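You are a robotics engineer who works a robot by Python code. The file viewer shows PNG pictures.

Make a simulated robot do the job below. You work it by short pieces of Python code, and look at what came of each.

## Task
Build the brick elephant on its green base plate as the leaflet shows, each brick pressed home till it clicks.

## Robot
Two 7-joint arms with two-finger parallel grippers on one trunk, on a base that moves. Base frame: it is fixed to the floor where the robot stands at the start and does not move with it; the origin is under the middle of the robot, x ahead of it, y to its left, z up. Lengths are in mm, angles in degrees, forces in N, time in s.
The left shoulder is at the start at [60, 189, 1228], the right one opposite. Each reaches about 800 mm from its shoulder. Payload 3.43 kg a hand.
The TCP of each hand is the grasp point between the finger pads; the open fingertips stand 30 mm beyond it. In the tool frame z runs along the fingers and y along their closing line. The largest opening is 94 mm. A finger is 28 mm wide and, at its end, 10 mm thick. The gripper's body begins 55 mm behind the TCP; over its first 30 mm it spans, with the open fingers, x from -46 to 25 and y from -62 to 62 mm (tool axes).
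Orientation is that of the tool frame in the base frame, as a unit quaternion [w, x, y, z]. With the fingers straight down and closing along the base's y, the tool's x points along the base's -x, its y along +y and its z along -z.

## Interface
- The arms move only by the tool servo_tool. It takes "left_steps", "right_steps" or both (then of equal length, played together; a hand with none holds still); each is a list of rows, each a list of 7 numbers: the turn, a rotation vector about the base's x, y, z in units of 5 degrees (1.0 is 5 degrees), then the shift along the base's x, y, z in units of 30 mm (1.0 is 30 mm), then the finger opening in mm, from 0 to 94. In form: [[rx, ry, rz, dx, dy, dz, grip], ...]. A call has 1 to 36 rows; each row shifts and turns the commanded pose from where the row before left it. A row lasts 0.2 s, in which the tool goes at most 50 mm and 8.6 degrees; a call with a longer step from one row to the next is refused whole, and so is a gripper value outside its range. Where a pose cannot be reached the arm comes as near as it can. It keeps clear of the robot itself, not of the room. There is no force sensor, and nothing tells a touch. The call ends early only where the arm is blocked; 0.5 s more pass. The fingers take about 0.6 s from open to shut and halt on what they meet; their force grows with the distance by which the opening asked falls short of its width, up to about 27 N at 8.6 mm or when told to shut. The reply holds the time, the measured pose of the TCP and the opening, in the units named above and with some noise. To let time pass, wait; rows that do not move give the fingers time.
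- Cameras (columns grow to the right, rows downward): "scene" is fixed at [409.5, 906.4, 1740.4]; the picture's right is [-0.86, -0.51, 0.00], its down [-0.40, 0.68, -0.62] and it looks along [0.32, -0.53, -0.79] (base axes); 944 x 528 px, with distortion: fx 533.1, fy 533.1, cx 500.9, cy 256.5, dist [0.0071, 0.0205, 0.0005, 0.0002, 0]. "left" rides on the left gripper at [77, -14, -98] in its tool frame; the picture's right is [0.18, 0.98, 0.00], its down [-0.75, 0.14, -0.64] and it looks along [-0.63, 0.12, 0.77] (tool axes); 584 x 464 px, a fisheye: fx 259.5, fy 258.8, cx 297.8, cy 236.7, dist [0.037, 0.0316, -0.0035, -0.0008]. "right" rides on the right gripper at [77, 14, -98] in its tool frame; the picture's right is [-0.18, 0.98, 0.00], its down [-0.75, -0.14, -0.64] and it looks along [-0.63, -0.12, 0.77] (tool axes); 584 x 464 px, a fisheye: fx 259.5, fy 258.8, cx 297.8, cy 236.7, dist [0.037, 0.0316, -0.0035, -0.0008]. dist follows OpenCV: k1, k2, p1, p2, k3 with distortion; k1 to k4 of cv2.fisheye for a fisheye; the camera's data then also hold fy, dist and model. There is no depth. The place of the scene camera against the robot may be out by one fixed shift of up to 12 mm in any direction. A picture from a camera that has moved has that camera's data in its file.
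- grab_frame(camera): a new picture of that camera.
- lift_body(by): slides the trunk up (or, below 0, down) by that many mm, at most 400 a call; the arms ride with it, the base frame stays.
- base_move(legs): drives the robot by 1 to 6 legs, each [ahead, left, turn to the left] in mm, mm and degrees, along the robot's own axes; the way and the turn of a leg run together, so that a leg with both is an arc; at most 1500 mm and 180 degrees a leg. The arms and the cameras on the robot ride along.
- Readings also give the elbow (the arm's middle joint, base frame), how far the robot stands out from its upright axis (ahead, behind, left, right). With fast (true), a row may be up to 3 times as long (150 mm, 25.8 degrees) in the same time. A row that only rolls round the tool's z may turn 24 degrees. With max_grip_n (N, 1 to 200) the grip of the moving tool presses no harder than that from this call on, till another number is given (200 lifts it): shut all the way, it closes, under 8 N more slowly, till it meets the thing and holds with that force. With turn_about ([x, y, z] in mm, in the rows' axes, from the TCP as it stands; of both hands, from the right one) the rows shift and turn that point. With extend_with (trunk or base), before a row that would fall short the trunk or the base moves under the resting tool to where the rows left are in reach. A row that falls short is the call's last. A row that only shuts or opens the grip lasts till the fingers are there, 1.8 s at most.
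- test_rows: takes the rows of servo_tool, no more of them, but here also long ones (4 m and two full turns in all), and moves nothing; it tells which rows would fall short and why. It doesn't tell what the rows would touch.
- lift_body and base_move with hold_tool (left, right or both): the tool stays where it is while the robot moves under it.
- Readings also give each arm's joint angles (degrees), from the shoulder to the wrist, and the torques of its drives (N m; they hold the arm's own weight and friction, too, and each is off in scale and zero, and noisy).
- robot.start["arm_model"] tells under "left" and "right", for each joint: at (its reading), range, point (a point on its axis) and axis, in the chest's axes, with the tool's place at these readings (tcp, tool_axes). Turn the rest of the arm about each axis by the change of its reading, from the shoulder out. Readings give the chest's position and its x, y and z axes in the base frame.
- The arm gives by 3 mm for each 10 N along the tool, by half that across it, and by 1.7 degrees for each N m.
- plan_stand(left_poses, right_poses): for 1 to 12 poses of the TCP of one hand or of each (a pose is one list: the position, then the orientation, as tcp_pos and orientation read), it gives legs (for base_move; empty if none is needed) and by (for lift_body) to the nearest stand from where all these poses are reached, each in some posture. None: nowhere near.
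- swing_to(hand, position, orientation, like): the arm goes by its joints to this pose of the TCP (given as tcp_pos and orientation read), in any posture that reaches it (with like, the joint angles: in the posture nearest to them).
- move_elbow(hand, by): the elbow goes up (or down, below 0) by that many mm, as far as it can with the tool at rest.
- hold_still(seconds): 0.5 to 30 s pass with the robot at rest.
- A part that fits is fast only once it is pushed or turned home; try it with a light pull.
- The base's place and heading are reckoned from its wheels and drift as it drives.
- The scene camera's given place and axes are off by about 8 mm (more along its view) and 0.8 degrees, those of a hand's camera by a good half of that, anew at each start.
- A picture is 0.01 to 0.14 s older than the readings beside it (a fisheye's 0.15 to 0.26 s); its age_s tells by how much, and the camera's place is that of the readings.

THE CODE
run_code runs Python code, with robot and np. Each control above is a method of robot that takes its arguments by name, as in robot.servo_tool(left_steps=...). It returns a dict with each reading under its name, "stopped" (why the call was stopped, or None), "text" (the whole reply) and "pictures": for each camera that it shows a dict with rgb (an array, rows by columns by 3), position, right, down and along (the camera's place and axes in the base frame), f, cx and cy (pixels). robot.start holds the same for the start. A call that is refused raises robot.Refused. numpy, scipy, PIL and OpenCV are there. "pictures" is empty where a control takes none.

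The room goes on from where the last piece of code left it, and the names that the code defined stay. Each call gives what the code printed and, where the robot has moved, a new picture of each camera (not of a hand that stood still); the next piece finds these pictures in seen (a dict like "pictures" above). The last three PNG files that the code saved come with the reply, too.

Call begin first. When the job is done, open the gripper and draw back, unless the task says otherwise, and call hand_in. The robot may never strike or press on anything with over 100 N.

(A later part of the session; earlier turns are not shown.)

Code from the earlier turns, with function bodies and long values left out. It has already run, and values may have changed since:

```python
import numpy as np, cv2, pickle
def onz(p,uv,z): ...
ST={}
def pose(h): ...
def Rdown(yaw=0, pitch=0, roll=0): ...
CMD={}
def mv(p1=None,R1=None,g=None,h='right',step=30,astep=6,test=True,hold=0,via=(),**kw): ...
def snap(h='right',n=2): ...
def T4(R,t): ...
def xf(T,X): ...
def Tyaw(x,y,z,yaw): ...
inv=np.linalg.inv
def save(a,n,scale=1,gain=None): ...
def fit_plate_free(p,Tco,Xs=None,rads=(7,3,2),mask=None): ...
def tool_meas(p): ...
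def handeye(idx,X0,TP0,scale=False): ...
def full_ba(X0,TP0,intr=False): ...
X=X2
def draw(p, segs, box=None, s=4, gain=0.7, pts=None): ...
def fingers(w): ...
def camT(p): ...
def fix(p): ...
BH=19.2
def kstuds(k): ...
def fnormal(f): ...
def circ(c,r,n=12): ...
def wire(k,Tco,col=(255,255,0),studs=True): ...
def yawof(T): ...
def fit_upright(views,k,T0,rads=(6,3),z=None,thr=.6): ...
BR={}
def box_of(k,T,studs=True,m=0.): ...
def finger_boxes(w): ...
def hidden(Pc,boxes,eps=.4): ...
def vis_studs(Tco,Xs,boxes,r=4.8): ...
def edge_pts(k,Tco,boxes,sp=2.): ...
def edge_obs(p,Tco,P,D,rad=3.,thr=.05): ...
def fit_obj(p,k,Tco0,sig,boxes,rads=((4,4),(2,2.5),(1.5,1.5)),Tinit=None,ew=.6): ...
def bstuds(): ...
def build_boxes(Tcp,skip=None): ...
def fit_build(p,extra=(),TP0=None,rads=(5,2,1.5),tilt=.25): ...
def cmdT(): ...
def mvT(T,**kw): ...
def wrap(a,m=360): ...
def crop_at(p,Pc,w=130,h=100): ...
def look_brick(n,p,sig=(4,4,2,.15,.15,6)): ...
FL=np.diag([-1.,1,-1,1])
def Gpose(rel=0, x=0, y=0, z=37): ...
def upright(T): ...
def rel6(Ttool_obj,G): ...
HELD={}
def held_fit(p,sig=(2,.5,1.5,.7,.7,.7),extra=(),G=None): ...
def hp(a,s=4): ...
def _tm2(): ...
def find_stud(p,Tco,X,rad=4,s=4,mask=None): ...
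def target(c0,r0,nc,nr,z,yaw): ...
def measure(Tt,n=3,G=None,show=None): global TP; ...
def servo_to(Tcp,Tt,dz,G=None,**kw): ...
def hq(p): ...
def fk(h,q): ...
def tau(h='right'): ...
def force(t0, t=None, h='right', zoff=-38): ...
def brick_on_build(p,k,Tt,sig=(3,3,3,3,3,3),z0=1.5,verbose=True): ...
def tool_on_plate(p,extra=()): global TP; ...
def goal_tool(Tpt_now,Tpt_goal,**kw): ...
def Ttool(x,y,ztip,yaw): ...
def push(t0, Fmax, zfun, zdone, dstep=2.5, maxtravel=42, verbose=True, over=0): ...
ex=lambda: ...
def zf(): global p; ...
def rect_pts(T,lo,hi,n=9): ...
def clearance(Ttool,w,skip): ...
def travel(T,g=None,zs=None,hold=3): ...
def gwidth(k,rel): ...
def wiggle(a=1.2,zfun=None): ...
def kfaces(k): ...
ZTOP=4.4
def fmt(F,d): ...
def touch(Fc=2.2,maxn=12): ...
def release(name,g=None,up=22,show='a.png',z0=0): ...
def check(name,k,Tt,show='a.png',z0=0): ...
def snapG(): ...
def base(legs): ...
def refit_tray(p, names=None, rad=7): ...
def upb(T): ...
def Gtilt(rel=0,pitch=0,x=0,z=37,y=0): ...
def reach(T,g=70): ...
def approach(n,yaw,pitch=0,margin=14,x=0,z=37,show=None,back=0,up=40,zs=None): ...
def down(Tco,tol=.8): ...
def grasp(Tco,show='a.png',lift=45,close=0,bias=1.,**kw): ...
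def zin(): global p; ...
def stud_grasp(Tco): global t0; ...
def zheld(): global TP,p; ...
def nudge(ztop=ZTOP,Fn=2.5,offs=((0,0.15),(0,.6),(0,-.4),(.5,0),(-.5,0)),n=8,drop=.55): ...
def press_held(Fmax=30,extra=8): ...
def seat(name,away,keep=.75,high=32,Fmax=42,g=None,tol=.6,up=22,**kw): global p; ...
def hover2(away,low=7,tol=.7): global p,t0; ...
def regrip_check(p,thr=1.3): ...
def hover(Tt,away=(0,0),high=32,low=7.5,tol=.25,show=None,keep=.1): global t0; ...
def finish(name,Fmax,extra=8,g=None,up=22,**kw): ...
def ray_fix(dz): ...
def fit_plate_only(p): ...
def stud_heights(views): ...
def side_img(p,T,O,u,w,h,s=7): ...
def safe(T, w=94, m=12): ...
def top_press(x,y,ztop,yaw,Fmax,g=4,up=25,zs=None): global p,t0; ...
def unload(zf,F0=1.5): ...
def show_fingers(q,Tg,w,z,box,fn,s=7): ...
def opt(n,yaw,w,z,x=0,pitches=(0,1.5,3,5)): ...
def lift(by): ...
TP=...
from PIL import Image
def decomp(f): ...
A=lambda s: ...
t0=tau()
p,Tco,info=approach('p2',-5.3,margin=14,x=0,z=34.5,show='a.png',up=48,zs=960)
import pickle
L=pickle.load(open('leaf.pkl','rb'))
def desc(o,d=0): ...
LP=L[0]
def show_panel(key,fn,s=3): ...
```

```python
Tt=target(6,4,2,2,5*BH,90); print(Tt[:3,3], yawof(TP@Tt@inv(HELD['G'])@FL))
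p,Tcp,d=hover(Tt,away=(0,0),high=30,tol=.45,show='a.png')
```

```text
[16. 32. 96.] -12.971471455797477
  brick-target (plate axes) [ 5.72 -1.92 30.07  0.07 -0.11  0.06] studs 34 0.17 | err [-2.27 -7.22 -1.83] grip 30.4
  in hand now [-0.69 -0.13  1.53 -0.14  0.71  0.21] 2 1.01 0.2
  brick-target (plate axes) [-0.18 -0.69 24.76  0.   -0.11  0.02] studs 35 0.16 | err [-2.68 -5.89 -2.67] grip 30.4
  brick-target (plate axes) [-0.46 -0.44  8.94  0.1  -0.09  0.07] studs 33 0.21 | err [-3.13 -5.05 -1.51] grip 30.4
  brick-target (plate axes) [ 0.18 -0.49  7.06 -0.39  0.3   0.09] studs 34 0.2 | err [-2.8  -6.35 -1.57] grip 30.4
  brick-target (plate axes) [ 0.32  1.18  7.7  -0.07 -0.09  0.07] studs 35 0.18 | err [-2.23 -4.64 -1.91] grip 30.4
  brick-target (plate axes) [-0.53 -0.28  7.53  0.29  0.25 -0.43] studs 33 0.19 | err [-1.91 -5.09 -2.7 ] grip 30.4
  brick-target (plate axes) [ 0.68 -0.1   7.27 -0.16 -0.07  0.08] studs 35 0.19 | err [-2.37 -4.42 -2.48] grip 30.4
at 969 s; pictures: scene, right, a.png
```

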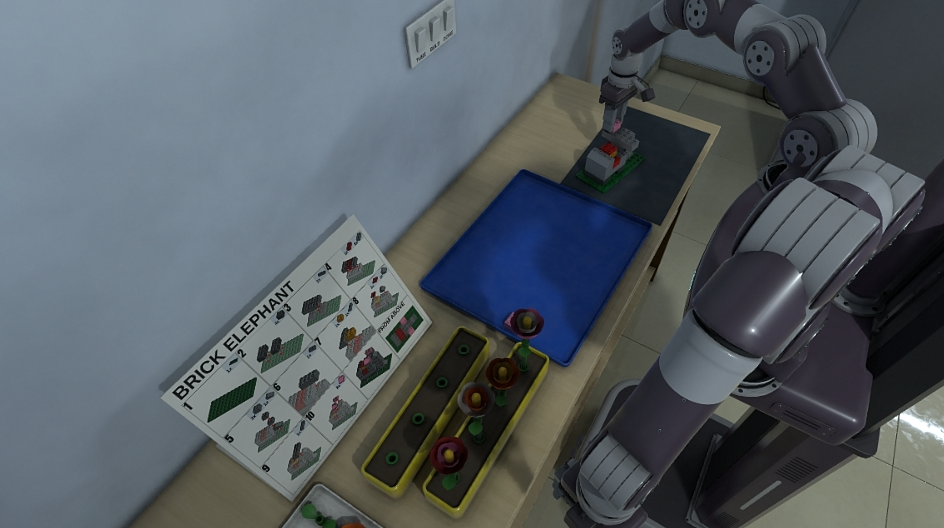

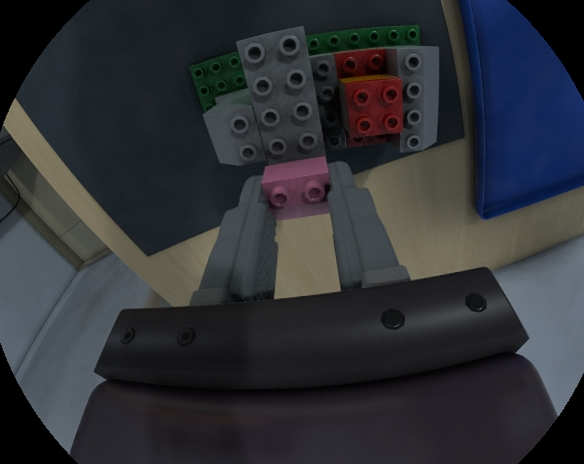

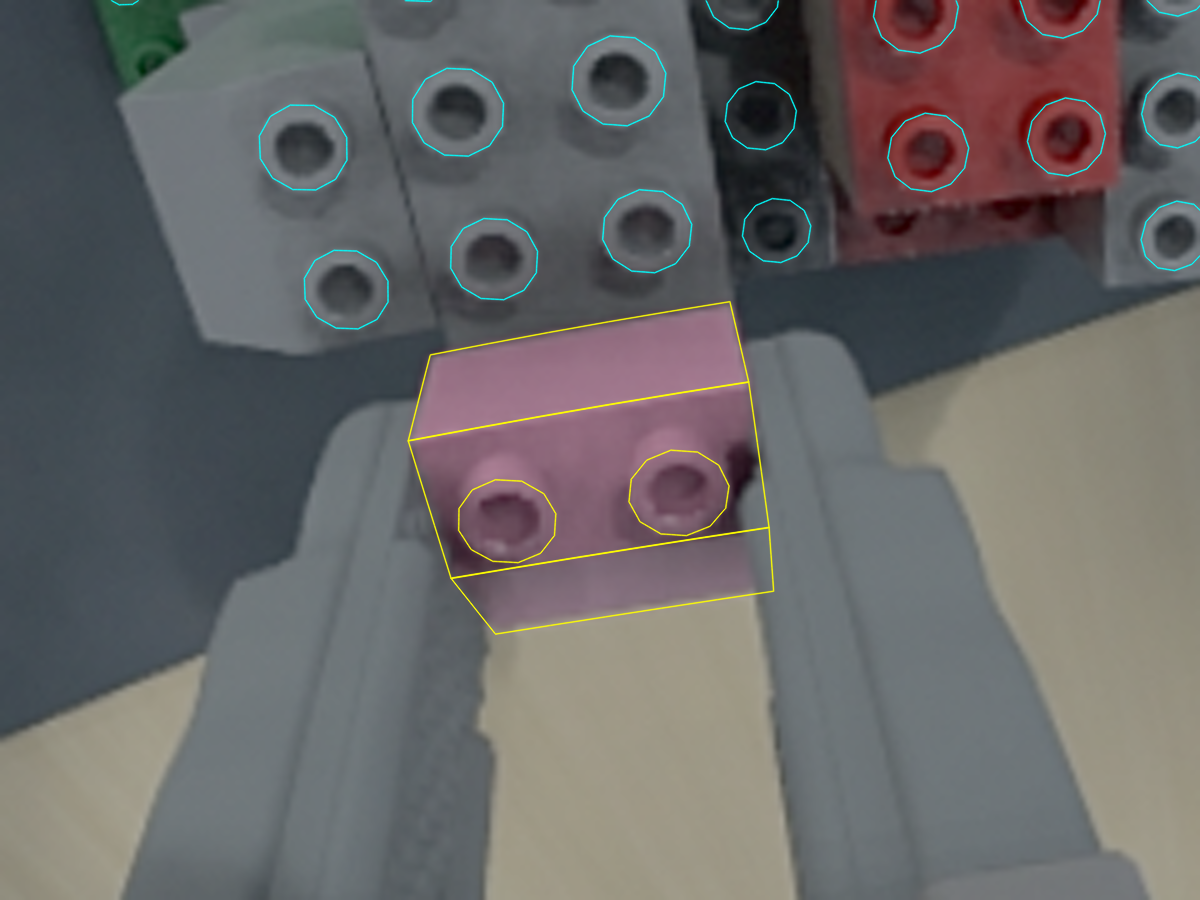

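```python
d=touch(Fc=1.8); print(d)
if np.abs(d[:2]).max()>.7: ray_fix(ZTOP-d[2]); ok=nudge(Fn=2.2)
else: ok=nudge(ztop=d[2],Fn=2.2)
print(ok, fmt(force(t0),zheld()))
```

```text
touch F [-0.3  0.2 -3.8] d [ 0.05 -0.09  3.79 -0.05 -0.1   0.22]
[ 0.05 -0.09  3.79 -0.05 -0.1   0.22]
   nudge (0, 0.15) F [-0.3  0.2 -3.8] d [ 0.05 -0.09  3.79 -0.05 -0.1   0.22] [ 0. -0.]
   nudge (0, 0.15) F [ 0.  -1.2 -2.3] d [ 0.08 -0.06  3.52 -0.1  -0.04  0.24] [0.1 0.2]
   nudge (0, 0.15) F [-0.2 -1.2 -2.5] d [ 0.08 -0.06  3.51 -0.11 -0.01  0.24] [-0.1  0. ]
   nudge (0, 0.15) F [-0.4 -1.1 -2.4] d [ 0.09 -0.07  3.5   0.08 -0.17  0.03] [-0.1  0.1]
locked F [-0.4 -1.1 -2.4] d [ 0.1  -0.07  3.5   0.08 -0.17  0.03]
at 973 s; pictures: scene, right
```

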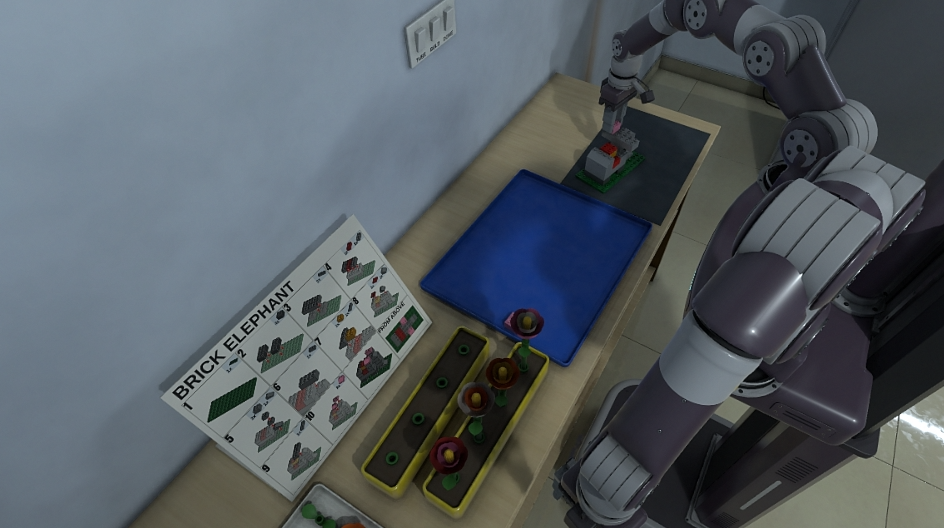

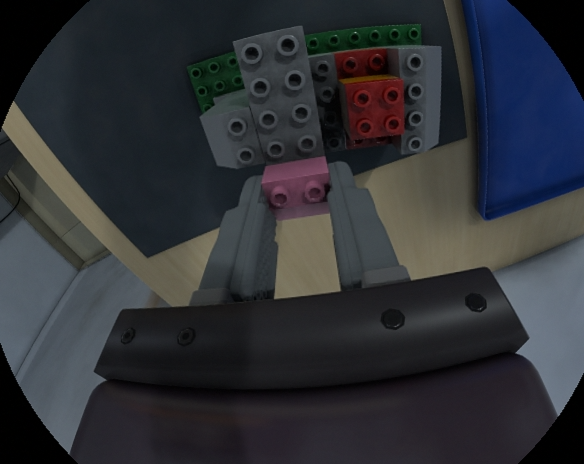

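```python
c0,done,log=push(t0,4.8,zheld,0.8,dstep=1.0,maxtravel=3)
print(decomp(check)); print(decomp(unload))
```

```text
travel 1.0 F [-1.    0.02 -4.25] z [ 0.09 -0.05  3.47  0.18 -0.28 -0.05]
   travel 2.0 F [ 0.63  0.94 -5.87] z [ 0.07 -0.05  3.46  0.3  -0.39 -0.05]
p=snap(n=3); PLACED.pop(name,None); _=brick_on_build(p,k,Tt,sig=(2, 2, 3, 1.5, 1.5, 1),z0=z0); Tcp=_0; Tcb=_1; d=_2; IF_FALSE show ->L224; save(draw(p,wire(k,(Tcp@Tt)),crop_at(p,(Tcp@Tt)[(:3,3)],110,85),5,0.55),show); L224:; PLACED[name]=(k,Tt); return d
sh=np.array([(ST['chest position'][0]+60),(ST['chest position'][1]-189)]); ur=(CMD['right'][0][:2]-sh); ur=(ur/=np.linalg.norm(ur)); L224:; for in range(7) (end L504); i=it; F=force(t0); IF_FALSE (np.abs(F).max()bool(<)F0) ->L342; ?; goto L508; L342:; IF_FALSE (F[2]bool(<)-8) ->L374; goto L376; L374:; L376:; dz=(0.4*0.5); mv((CMD['right'][0]+np.r_[((((ur*0.15)*dz)-(F[:2]*0.15)),dz)]),step=8,hold=1,test=False); goto L224; L504:; -F[2]; L508:; return force(t0)
at 974 s; pictures: scene
```

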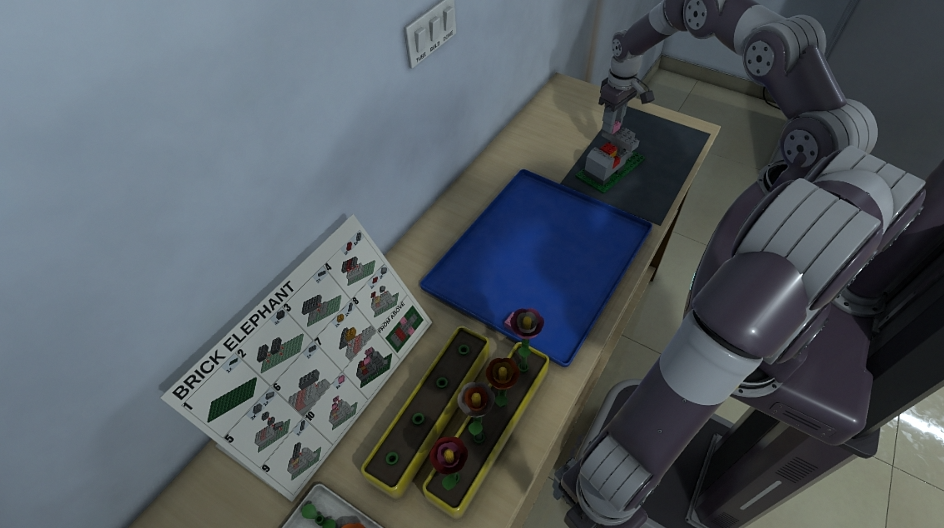

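```python
def soft_release(name,z0=3.4):
    for i in range(5):
        F=force(t0); print('  ',fmt(F,zheld()))
        if -F[2]<2.6 and np.abs(F[:2]).max()<1.2: break
        mv(CMD['right'][0]+np.r_[-F[:2]*.15,max(0,(-F[2]-1.8)*.35)],step=8,hold=1,test=False)
    mv(g=34,hold=2); mv(g=44,hold=2)
    mv(CMD['right'][0]+[0,0,28],step=9,hold=2)
    Tt2=Tyaw(0,0,z0,0)@Tt
    return check(name,HELD['k'],Tt2,'a.png')
soft_release('pink2'); T_pink2=Tt.copy()
```

```text
F [ 0.6  0.9 -5.9] d [ 0.08 -0.06  3.47  0.31 -0.39 -0.05]
   F [-0.6  0.6 -2.6] d [ 0.07 -0.01  3.34  0.38 -0.4  -0.07]
  on build [ 0.26 -0.01 -0.74 -1.34 -0.3  -0.72] 35 {'ns': 2, 'ne': 76, 'es': 0.97, 'ee': 0.23, 'sd': array([0.25, 0.14, 0.43, 0.38, 0.36, 0.33])}
at 978 s; pictures: scene, right, a.png
```

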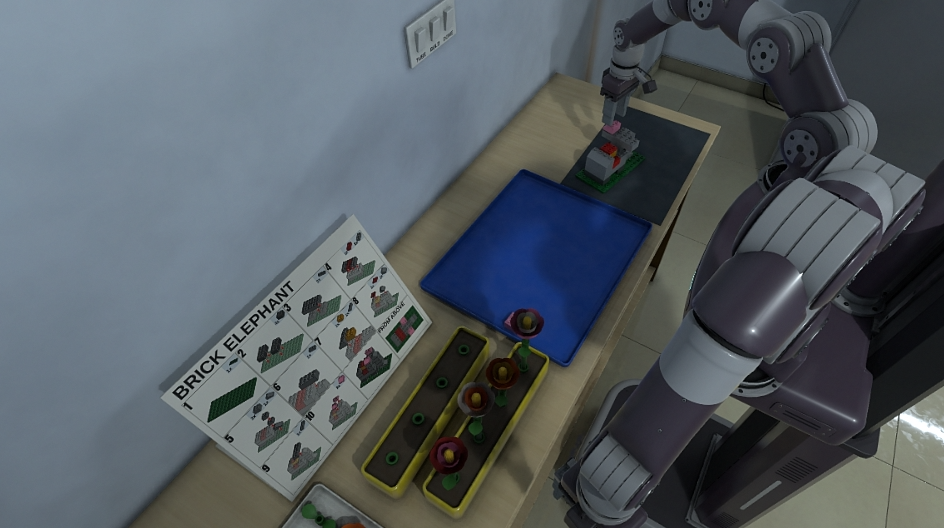

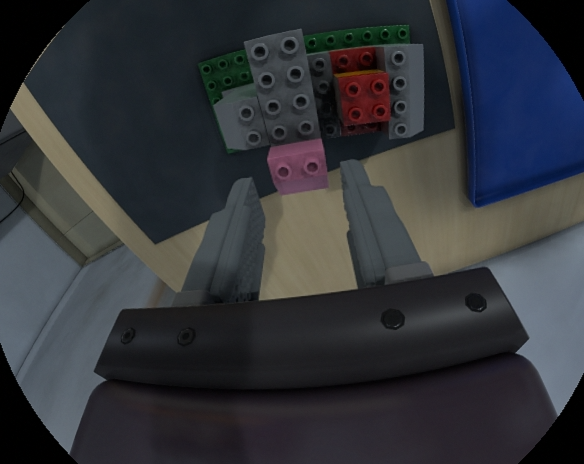

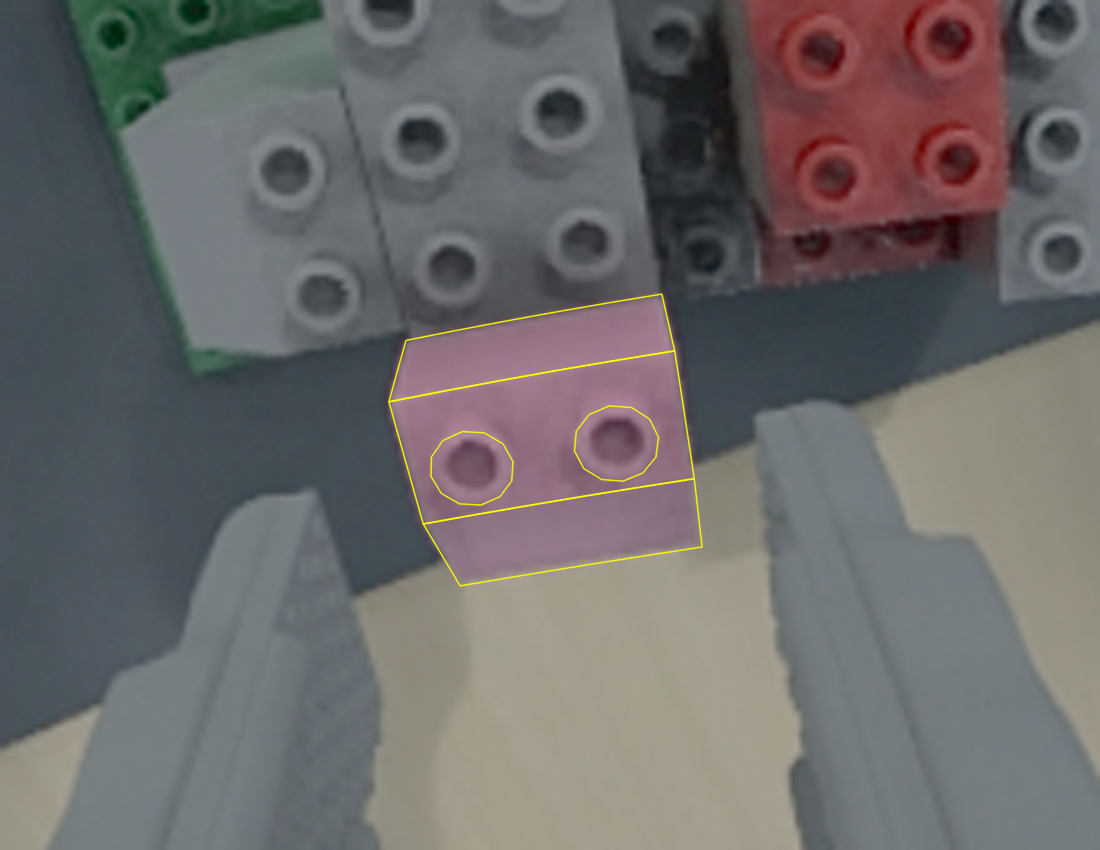

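```python
travel(T4(Rdown(-3),[671,342,850]),g=50,zs=965)
p=snap(n=3); Tco,info=look_brick('p1',p); print(info); Tb=camT(p)@Tco; print(Tb[:3,3],yawof(Tb)); 
save(draw(p,wire('S22',Tco),crop_at(p,Tco[:3,3],100,80),5,.6),'a.png')
G=Gtilt(180,0,x=-2,z=34.5); c=Tb[:3,3]
show_fingers(fix(dict(p)),upb(Tb)@inv(G),38,777,(c[0]-45,c[0]+45,c[1]-55,c[1]+55),'b.png')
```

```text
{'ns': 0, 'ne': 54, 'es': None, 'ee': 0.22, 'sd': array([0.26, 0.2 , 0.78, 0.15, 0.15, 0.48])}
[668.39 383.15 767.87] 174.84101815854515
at 985 s; pictures: scene, right, a.png, b.png
```

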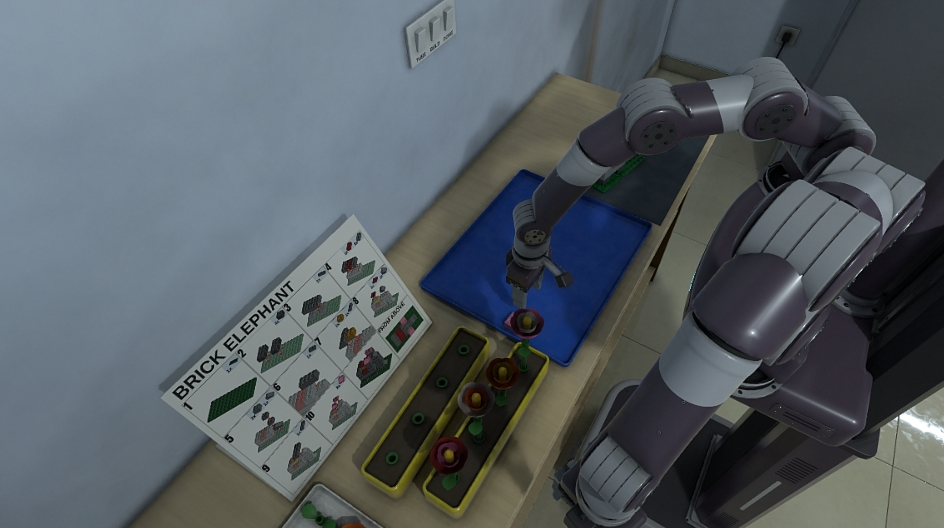

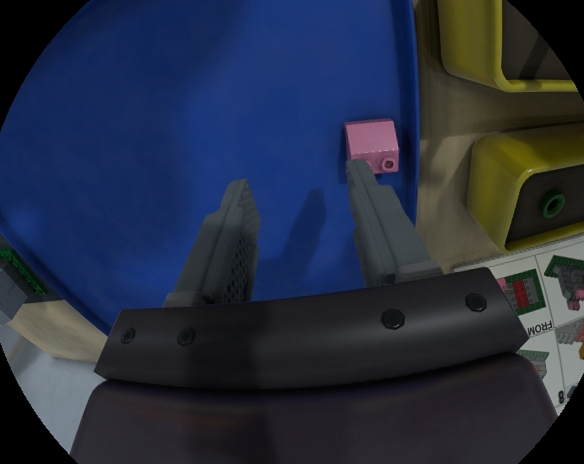

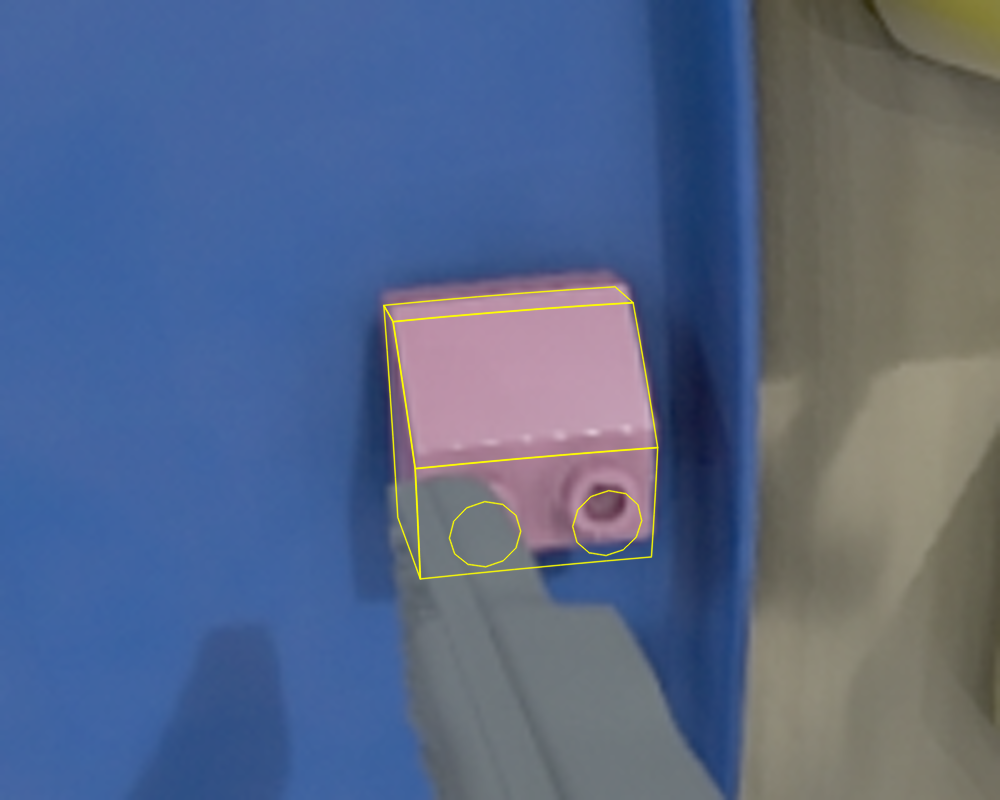

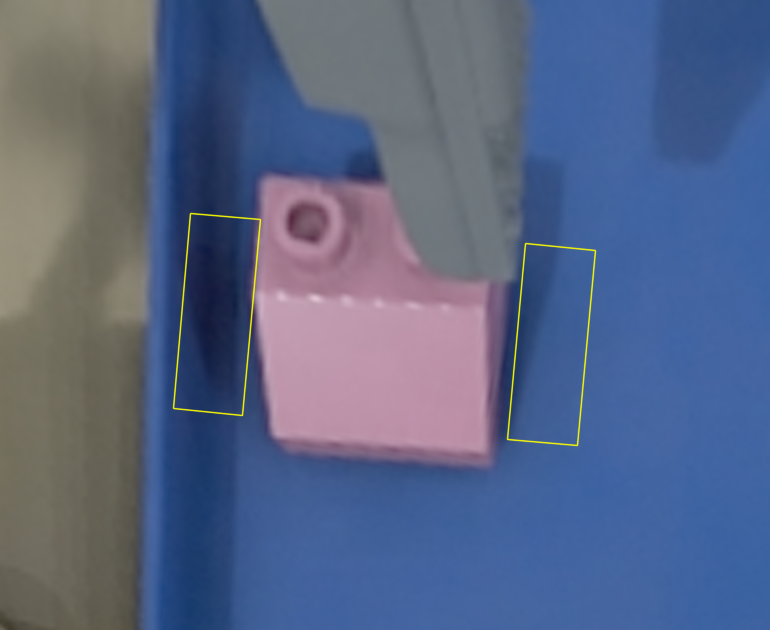

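```python
q=fix(dict(p)); s=onz(q,(388.7,163.5),788.7); print(s)
Rb=Tyaw(0,0,0,174.8); c=s-xf(Rb,[-8,-8,23.7]); print(c)
BR['p1'][1]=Tyaw(c[0],c[1],765,174.8)
p,Tco,info=approach('p1',-5.2,margin=9,x=4,z=41.8,show='a.png',up=32,zs=840)
c=BR['p1'][1][:3,3]; print(c,yawof(BR['p1'][1]))
show_fingers(fix(dict(p)),upb(BR['p1'][1])@inv(HELD['G0']),41,777,(c[0]-45,c[0]+45,c[1]-55,c[1]+55),'b.png')
```

```text
[675.22 391.17 788.7 ]
[666.52 383.93 765.  ]
p1 rel -180 tool [670.51 383.57 806.8 ] -5.199999999999996 clear ([], array([653.8 , 351.92]), array([687.21, 415.21]))
  hover [-2.98  7.34 28.01 -0.06 -0.18 -0.92] {'ns': 2, 'ne': 78, 'es': 0.28, 'ee': 0.12, 'sd': array([0.18, 0.07, 0.42, 0.15, 0.15, 0.3 ])}
[667.93 383.86 765.78] 175.7173150184337
at 987 s; pictures: scene, right, a.png, b.png
```

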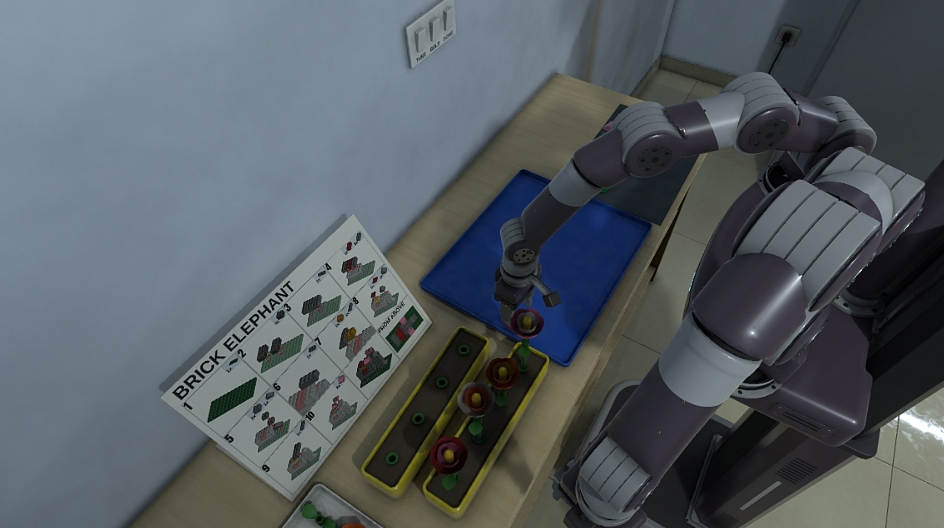

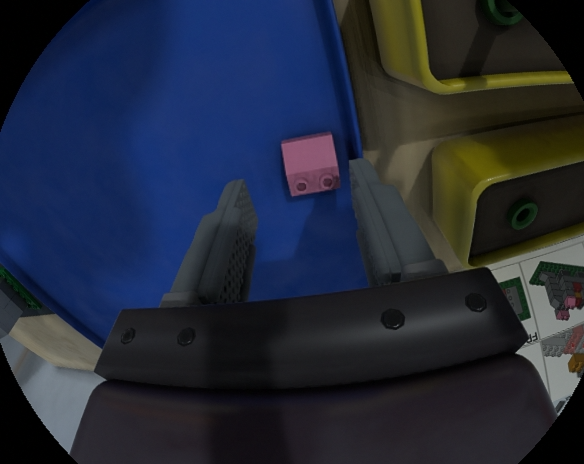

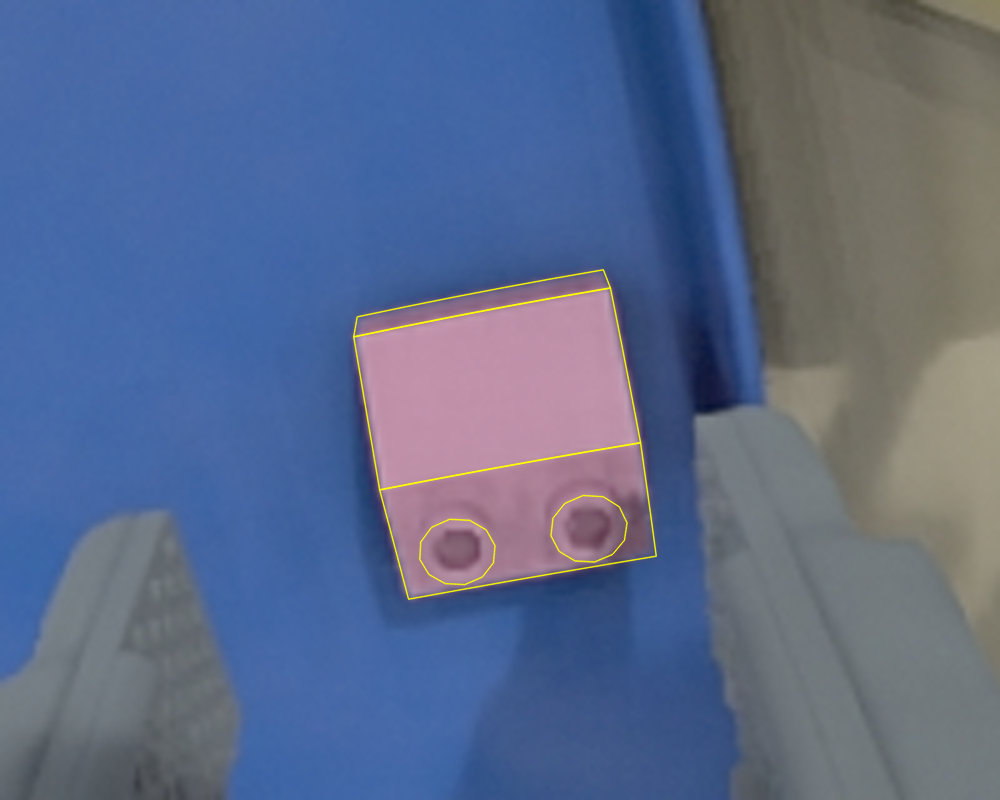

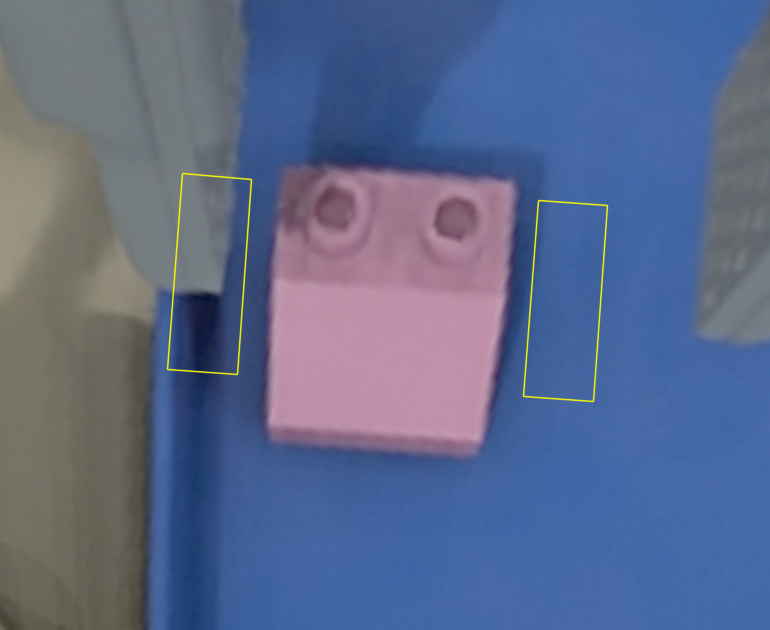

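```python
p,Tco=down(Tco,tol=.9); t0=tau()
mv(g=0,hold=4); print(ST['right_gripper_width'],force(t0))
if 29<ST['right_gripper_width']<32.5:
    c0=CMD['right'][0].copy()
    mv(c0+[0,0,3.5],step=4,hold=1)
    mv(c0+[0,-70,3.5],step=12,hold=2)
    p=snap(n=2); Tco,info=held_fit(p); Tb=camT(p)@Tco; print(rel6(X@Tco,HELD['G0']),Tb[:3,3],info)
    t0=tau()
    for i in range(7):
        mv(CMD['right'][0]+[0,0,-1.0],hold=1,test=False); F=force(t0); print(F,pose('right')[0])
        if -F[2]>1.5: break
    mv(g=46,hold=3); mv(CMD['right'][0]+[0,0,22],step=11,hold=2)
    BR['p1'][1]=Tyaw(Tb[0,3],Tb[1,3],765,yawof(Tb))
    p=snap(); Tco,info=look_brick('p1',p); BR['p1'][1]=camT(p)@Tco; print(BR['p1'][1][:3,3],info)
    save(draw(p,wire('S22',Tco),crop_at(p,Tco[:3,3],100,80),5,.6),'a.png')
```

```text
down [ 0.17 -0.22  0.95  0.01 -0.18  0.26] 2 78 0.22
  down [ 0.08 -0.32  0.81  0.05 -0.16  0.1 ] 2 78 0.22
30.5 [ 0.48  1.7  -0.24]
[-0.25  0.07  0.87 -0.21  0.01  0.18] [666.68 313.63 768.86] {'ns': 2, 'ne': 52, 'es': 0.48, 'ee': 0.23, 'sd': array([0.18, 0.17, 0.43, 0.57, 0.49, 0.4 ])}
[ 0.15  0.17 -0.25] [669.5 313.2 808.3]
[-0.41  0.38  0.57] [670.5 311.8 808.9]
[ 0.02  0.73 -1.76] [670.3 312.3 808.4]
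[666.08 313.75 764.94] {'ns': 2, 'ne': 78, 'es': 0.27, 'ee': 0.14, 'sd': array([0.16, 0.08, 0.4 , 0.15, 0.15, 0.29])}
at 998 s; pictures: scene, right, a.png
```

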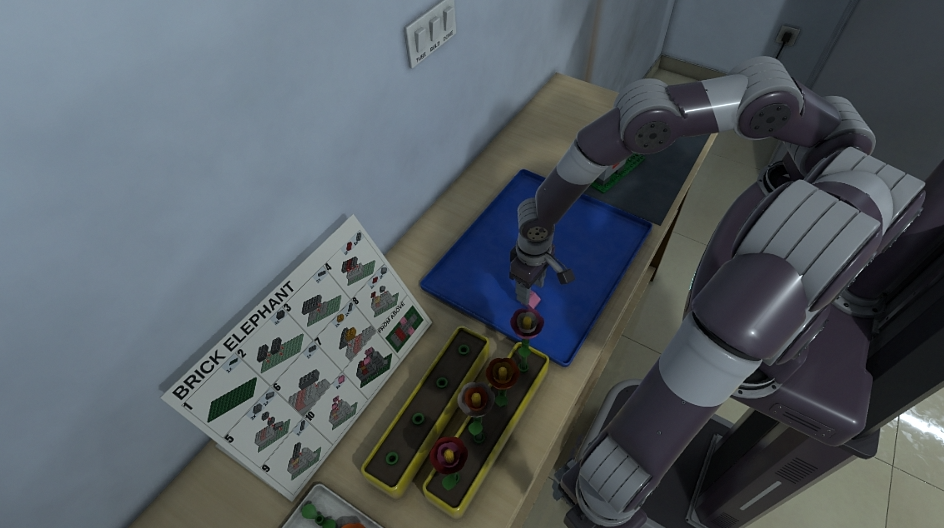

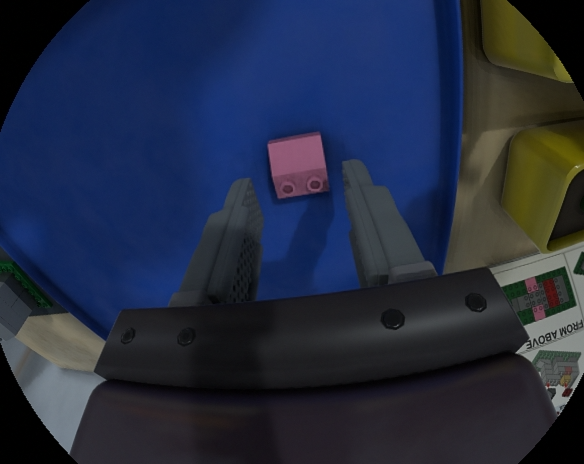

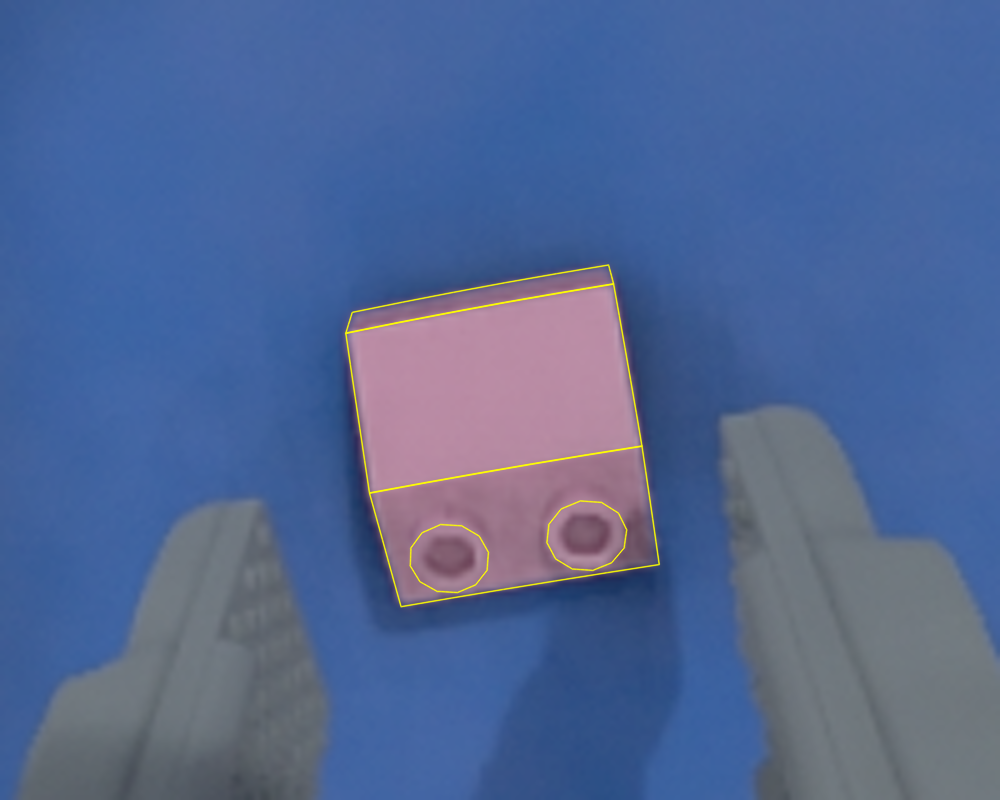

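```python
p,Tco,info=approach('p1',-5.2,margin=14,x=1,z=34.5,up=34,zs=834)
grasp(Tco,show='b.png',lift=45,bias=.6)
print(HELD['G'],HELD['rel'])
Tt=target(6,0,2,2,5*BH,-90); Tg=TP@Tt@inv(HELD['G']); print(Tt[:3,3], Tg[:3,3], yawof(Tg@FL))
assert 29<ST['right_gripper_width']<32 and abs(yawof(Tg@FL)+13)<3
ZS=970
p,Tcp,d=hover(Tt,away=(0,0),high=36,tol=.45,show='a.png')
```

```text
p1 rel -180 tool [667.07 313.66 799.44] -4.806662681350894 clear ([], array([650.36, 279.61]), array([683.79, 347.72]))
  hover [-3.29  6.69 30.69 -0.11 -0.28  0.14] {'ns': 2, 'ne': 78, 'es': 0.33, 'ee': 0.19, 'sd': array([0.19, 0.07, 0.42, 0.15, 0.15, 0.3 ])}
  down [-0.23 -0.45 -0.15  0.02 -0.27  0.39] 2 78 0.23
  held 30.7 [-0.21  0.07 -0.14 -0.15 -0.13  0.2 ] {'ns': 2, 'ne': 48, 'es': 0.4, 'ee': 0.26, 'sd': array([0.16, 0.13, 0.28, 0.3 , 0.29, 0.27])}
[[ 1.    0.    0.    1.19]
 [ 0.   -1.   -0.    0.12]
 [-0.    0.   -1.   33.76]
 [ 0.    0.    0.    1.  ]] -180
[ 16. -32.  96.] [ 660.43 -199.6   898.99] -13.076334655223363
  brick-target (plate axes) [ 8.19 -1.49 34.95 -0.15 -0.29  0.03] studs 26 0.14 | err [-2.78 -7.13 -4.39] grip 30.7
  in hand now [-0.65 -0.03  1.1  -0.12 -0.08  0.03] 2 0.39 0.44
  brick-target (plate axes) [ 1.36  0.54 31.37  0.04 -0.02  0.1 ] studs 27 0.13 | err [-3.37 -8.33 -3.97] grip 30.7
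  brick-target (plate axes) [-0.09 -0.16  8.9   0.09  0.06  0.05] studs 26 0.16 | err [-2.13 -8.75 -3.41] grip 30.7
at 1013 s; pictures: scene, right, b.png, a.png
```

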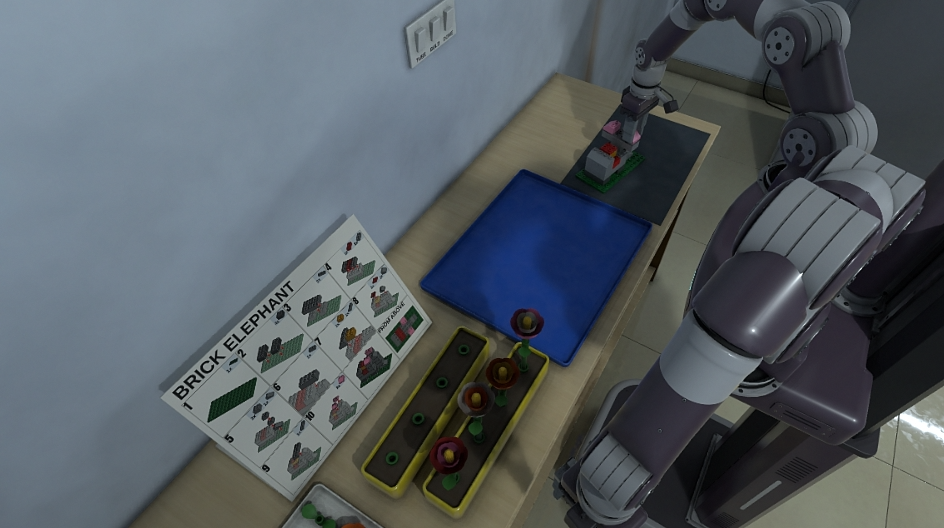

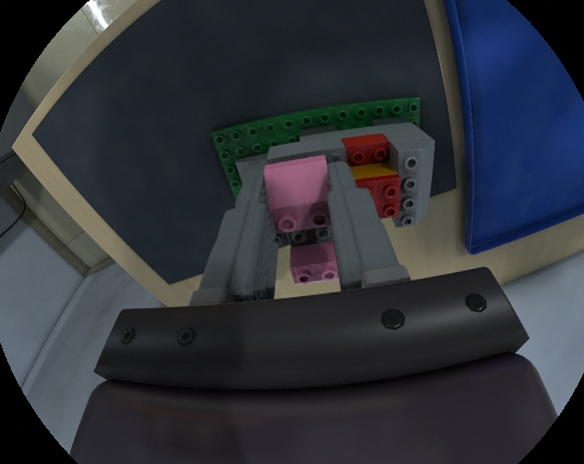

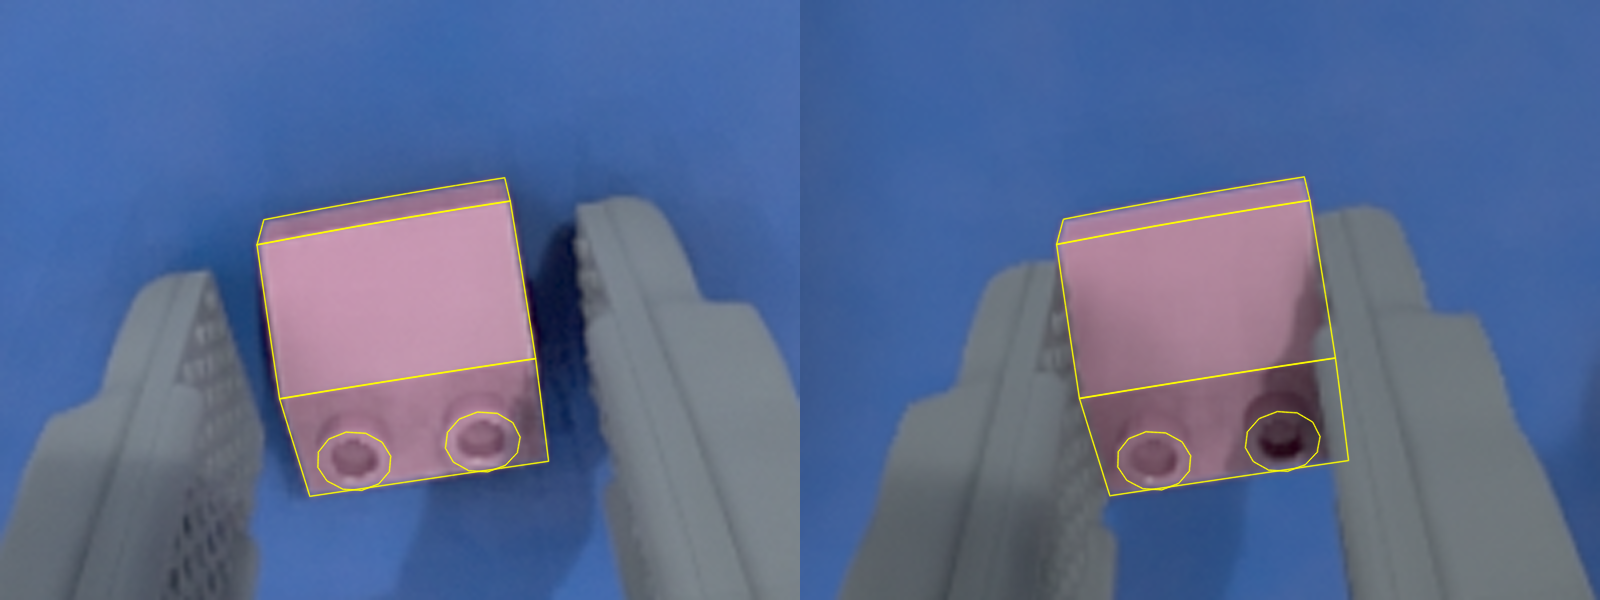

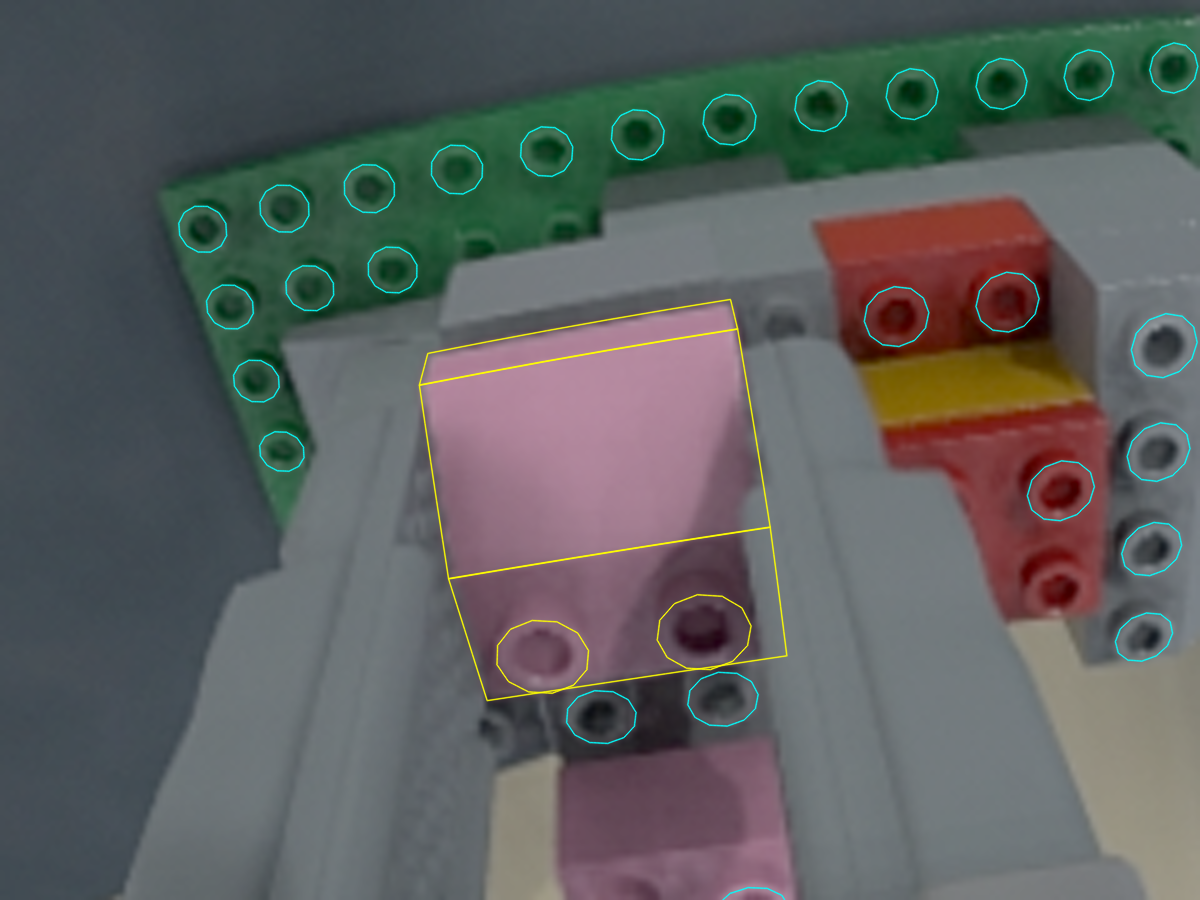

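```python
d=touch(Fc=1.8); print(d)
if np.abs(d[:2]).max()>.7: ray_fix(ZTOP-d[2]); ok=nudge(Fn=2.2)
else: ok=nudge(ztop=d[2],Fn=2.2)
print(ok, fmt(force(t0),zheld()))
```

```text
touch F [ 0.9  1.1 -4.3] d [-1.06 -0.    5.5   0.07 -0.04  0.08]
[-1.06 -0.    5.5   0.07 -0.04  0.08]
   nudge (0, 0.15) F [ 0.9  1.1 -4.3] d [-0.94  0.68  4.4   0.07 -0.04  0.08] [-0.  0.]
   nudge (0, 0.15) F [ 0.4 -0.9 -3.2] d [-1.1   0.64  4.09  0.02 -0.11  0.08] [ 1.  -0.7]
   nudge (0, 0.15) F [-0.6 -1.  -1.3] d [-0.74  0.57  4.01  0.   -0.06  0.08] [ 0.7 -1.5]
   nudge (0, 0.15) F [-0.5 -1.1 -1.4] d [-0.17  0.3   3.39  0.04  0.01 -0.04] [ 0.9 -1. ]
drop F [-0.5 -1.1 -1.4] d [-0.17  0.32  3.38  0.03  0.02 -0.04]
at 1017 s; pictures: scene, right
```

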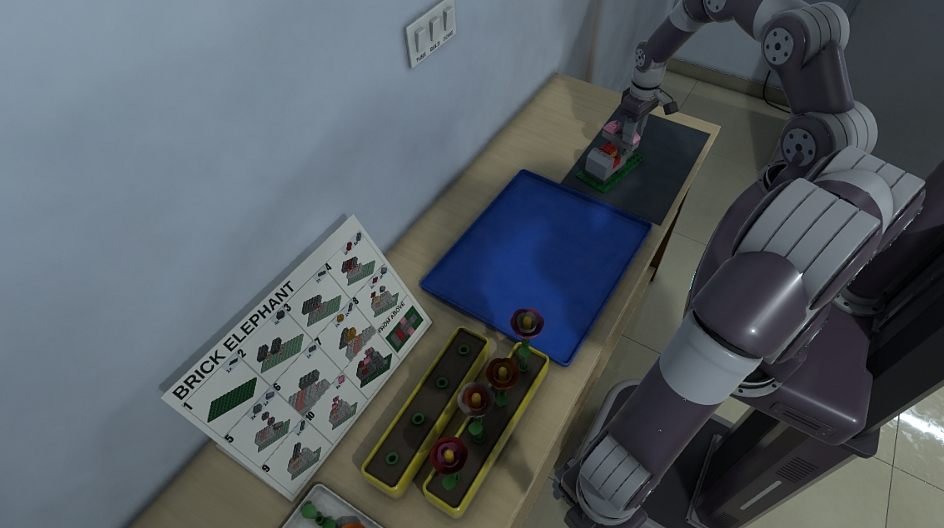

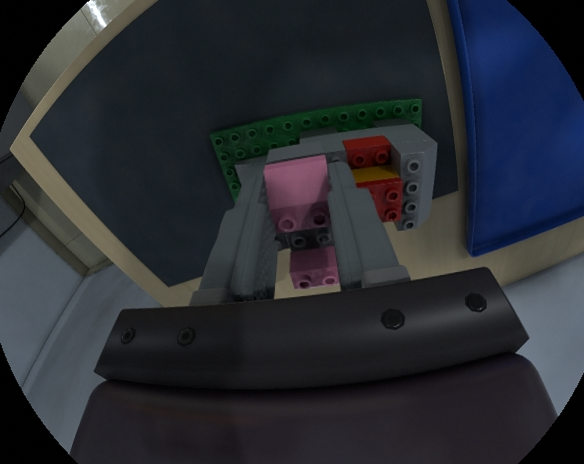

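```python
c0,done,log=push(t0,4.6,zheld,0.8,dstep=1.0,maxtravel=4)
print(log[-1])
if log[-1][1][2]<3.6:
    soft_release('pink1'); T_pink1=Tt.copy()
```

```text
travel 1.0 F [-1.11 -0.55 -2.45] z [-0.18  0.3   3.37  0.05  0.01 -0.05]
   travel 2.0 F [-0.91 -0.15 -4.87] z [-0.19  0.32  3.31  0.06 -0.07 -0.03]
(np.float64(-4.868125027982421), array([-0.19,  0.32,  3.31,  0.06, -0.07, -0.03]))
   F [-0.9 -0.1 -4.9] d [-0.19  0.32  3.3   0.06 -0.07 -0.03]
   F [-0.3 -1.7 -3. ] d [-0.18  0.34  3.05  0.1  -0.07 -0.02]
   F [-0.5 -1.7 -2.7] d [-0.16  0.3   3.12  0.    0.01 -0.02]
   F [-0.9 -0.2 -0.2] d [-0.16  0.31  3.12 -0.01  0.02 -0.02]
  on build [-0.04  0.39  0.24  1.03 -0.67 -0.31] 24 {'ns': 2, 'ne': 78, 'es': 0.27, 'ee': 0.18, 'sd': array([0.18, 0.22, 0.44, 0.73, 0.6 , 0.46])}
at 1023 s; pictures: scene, right, a.png
```

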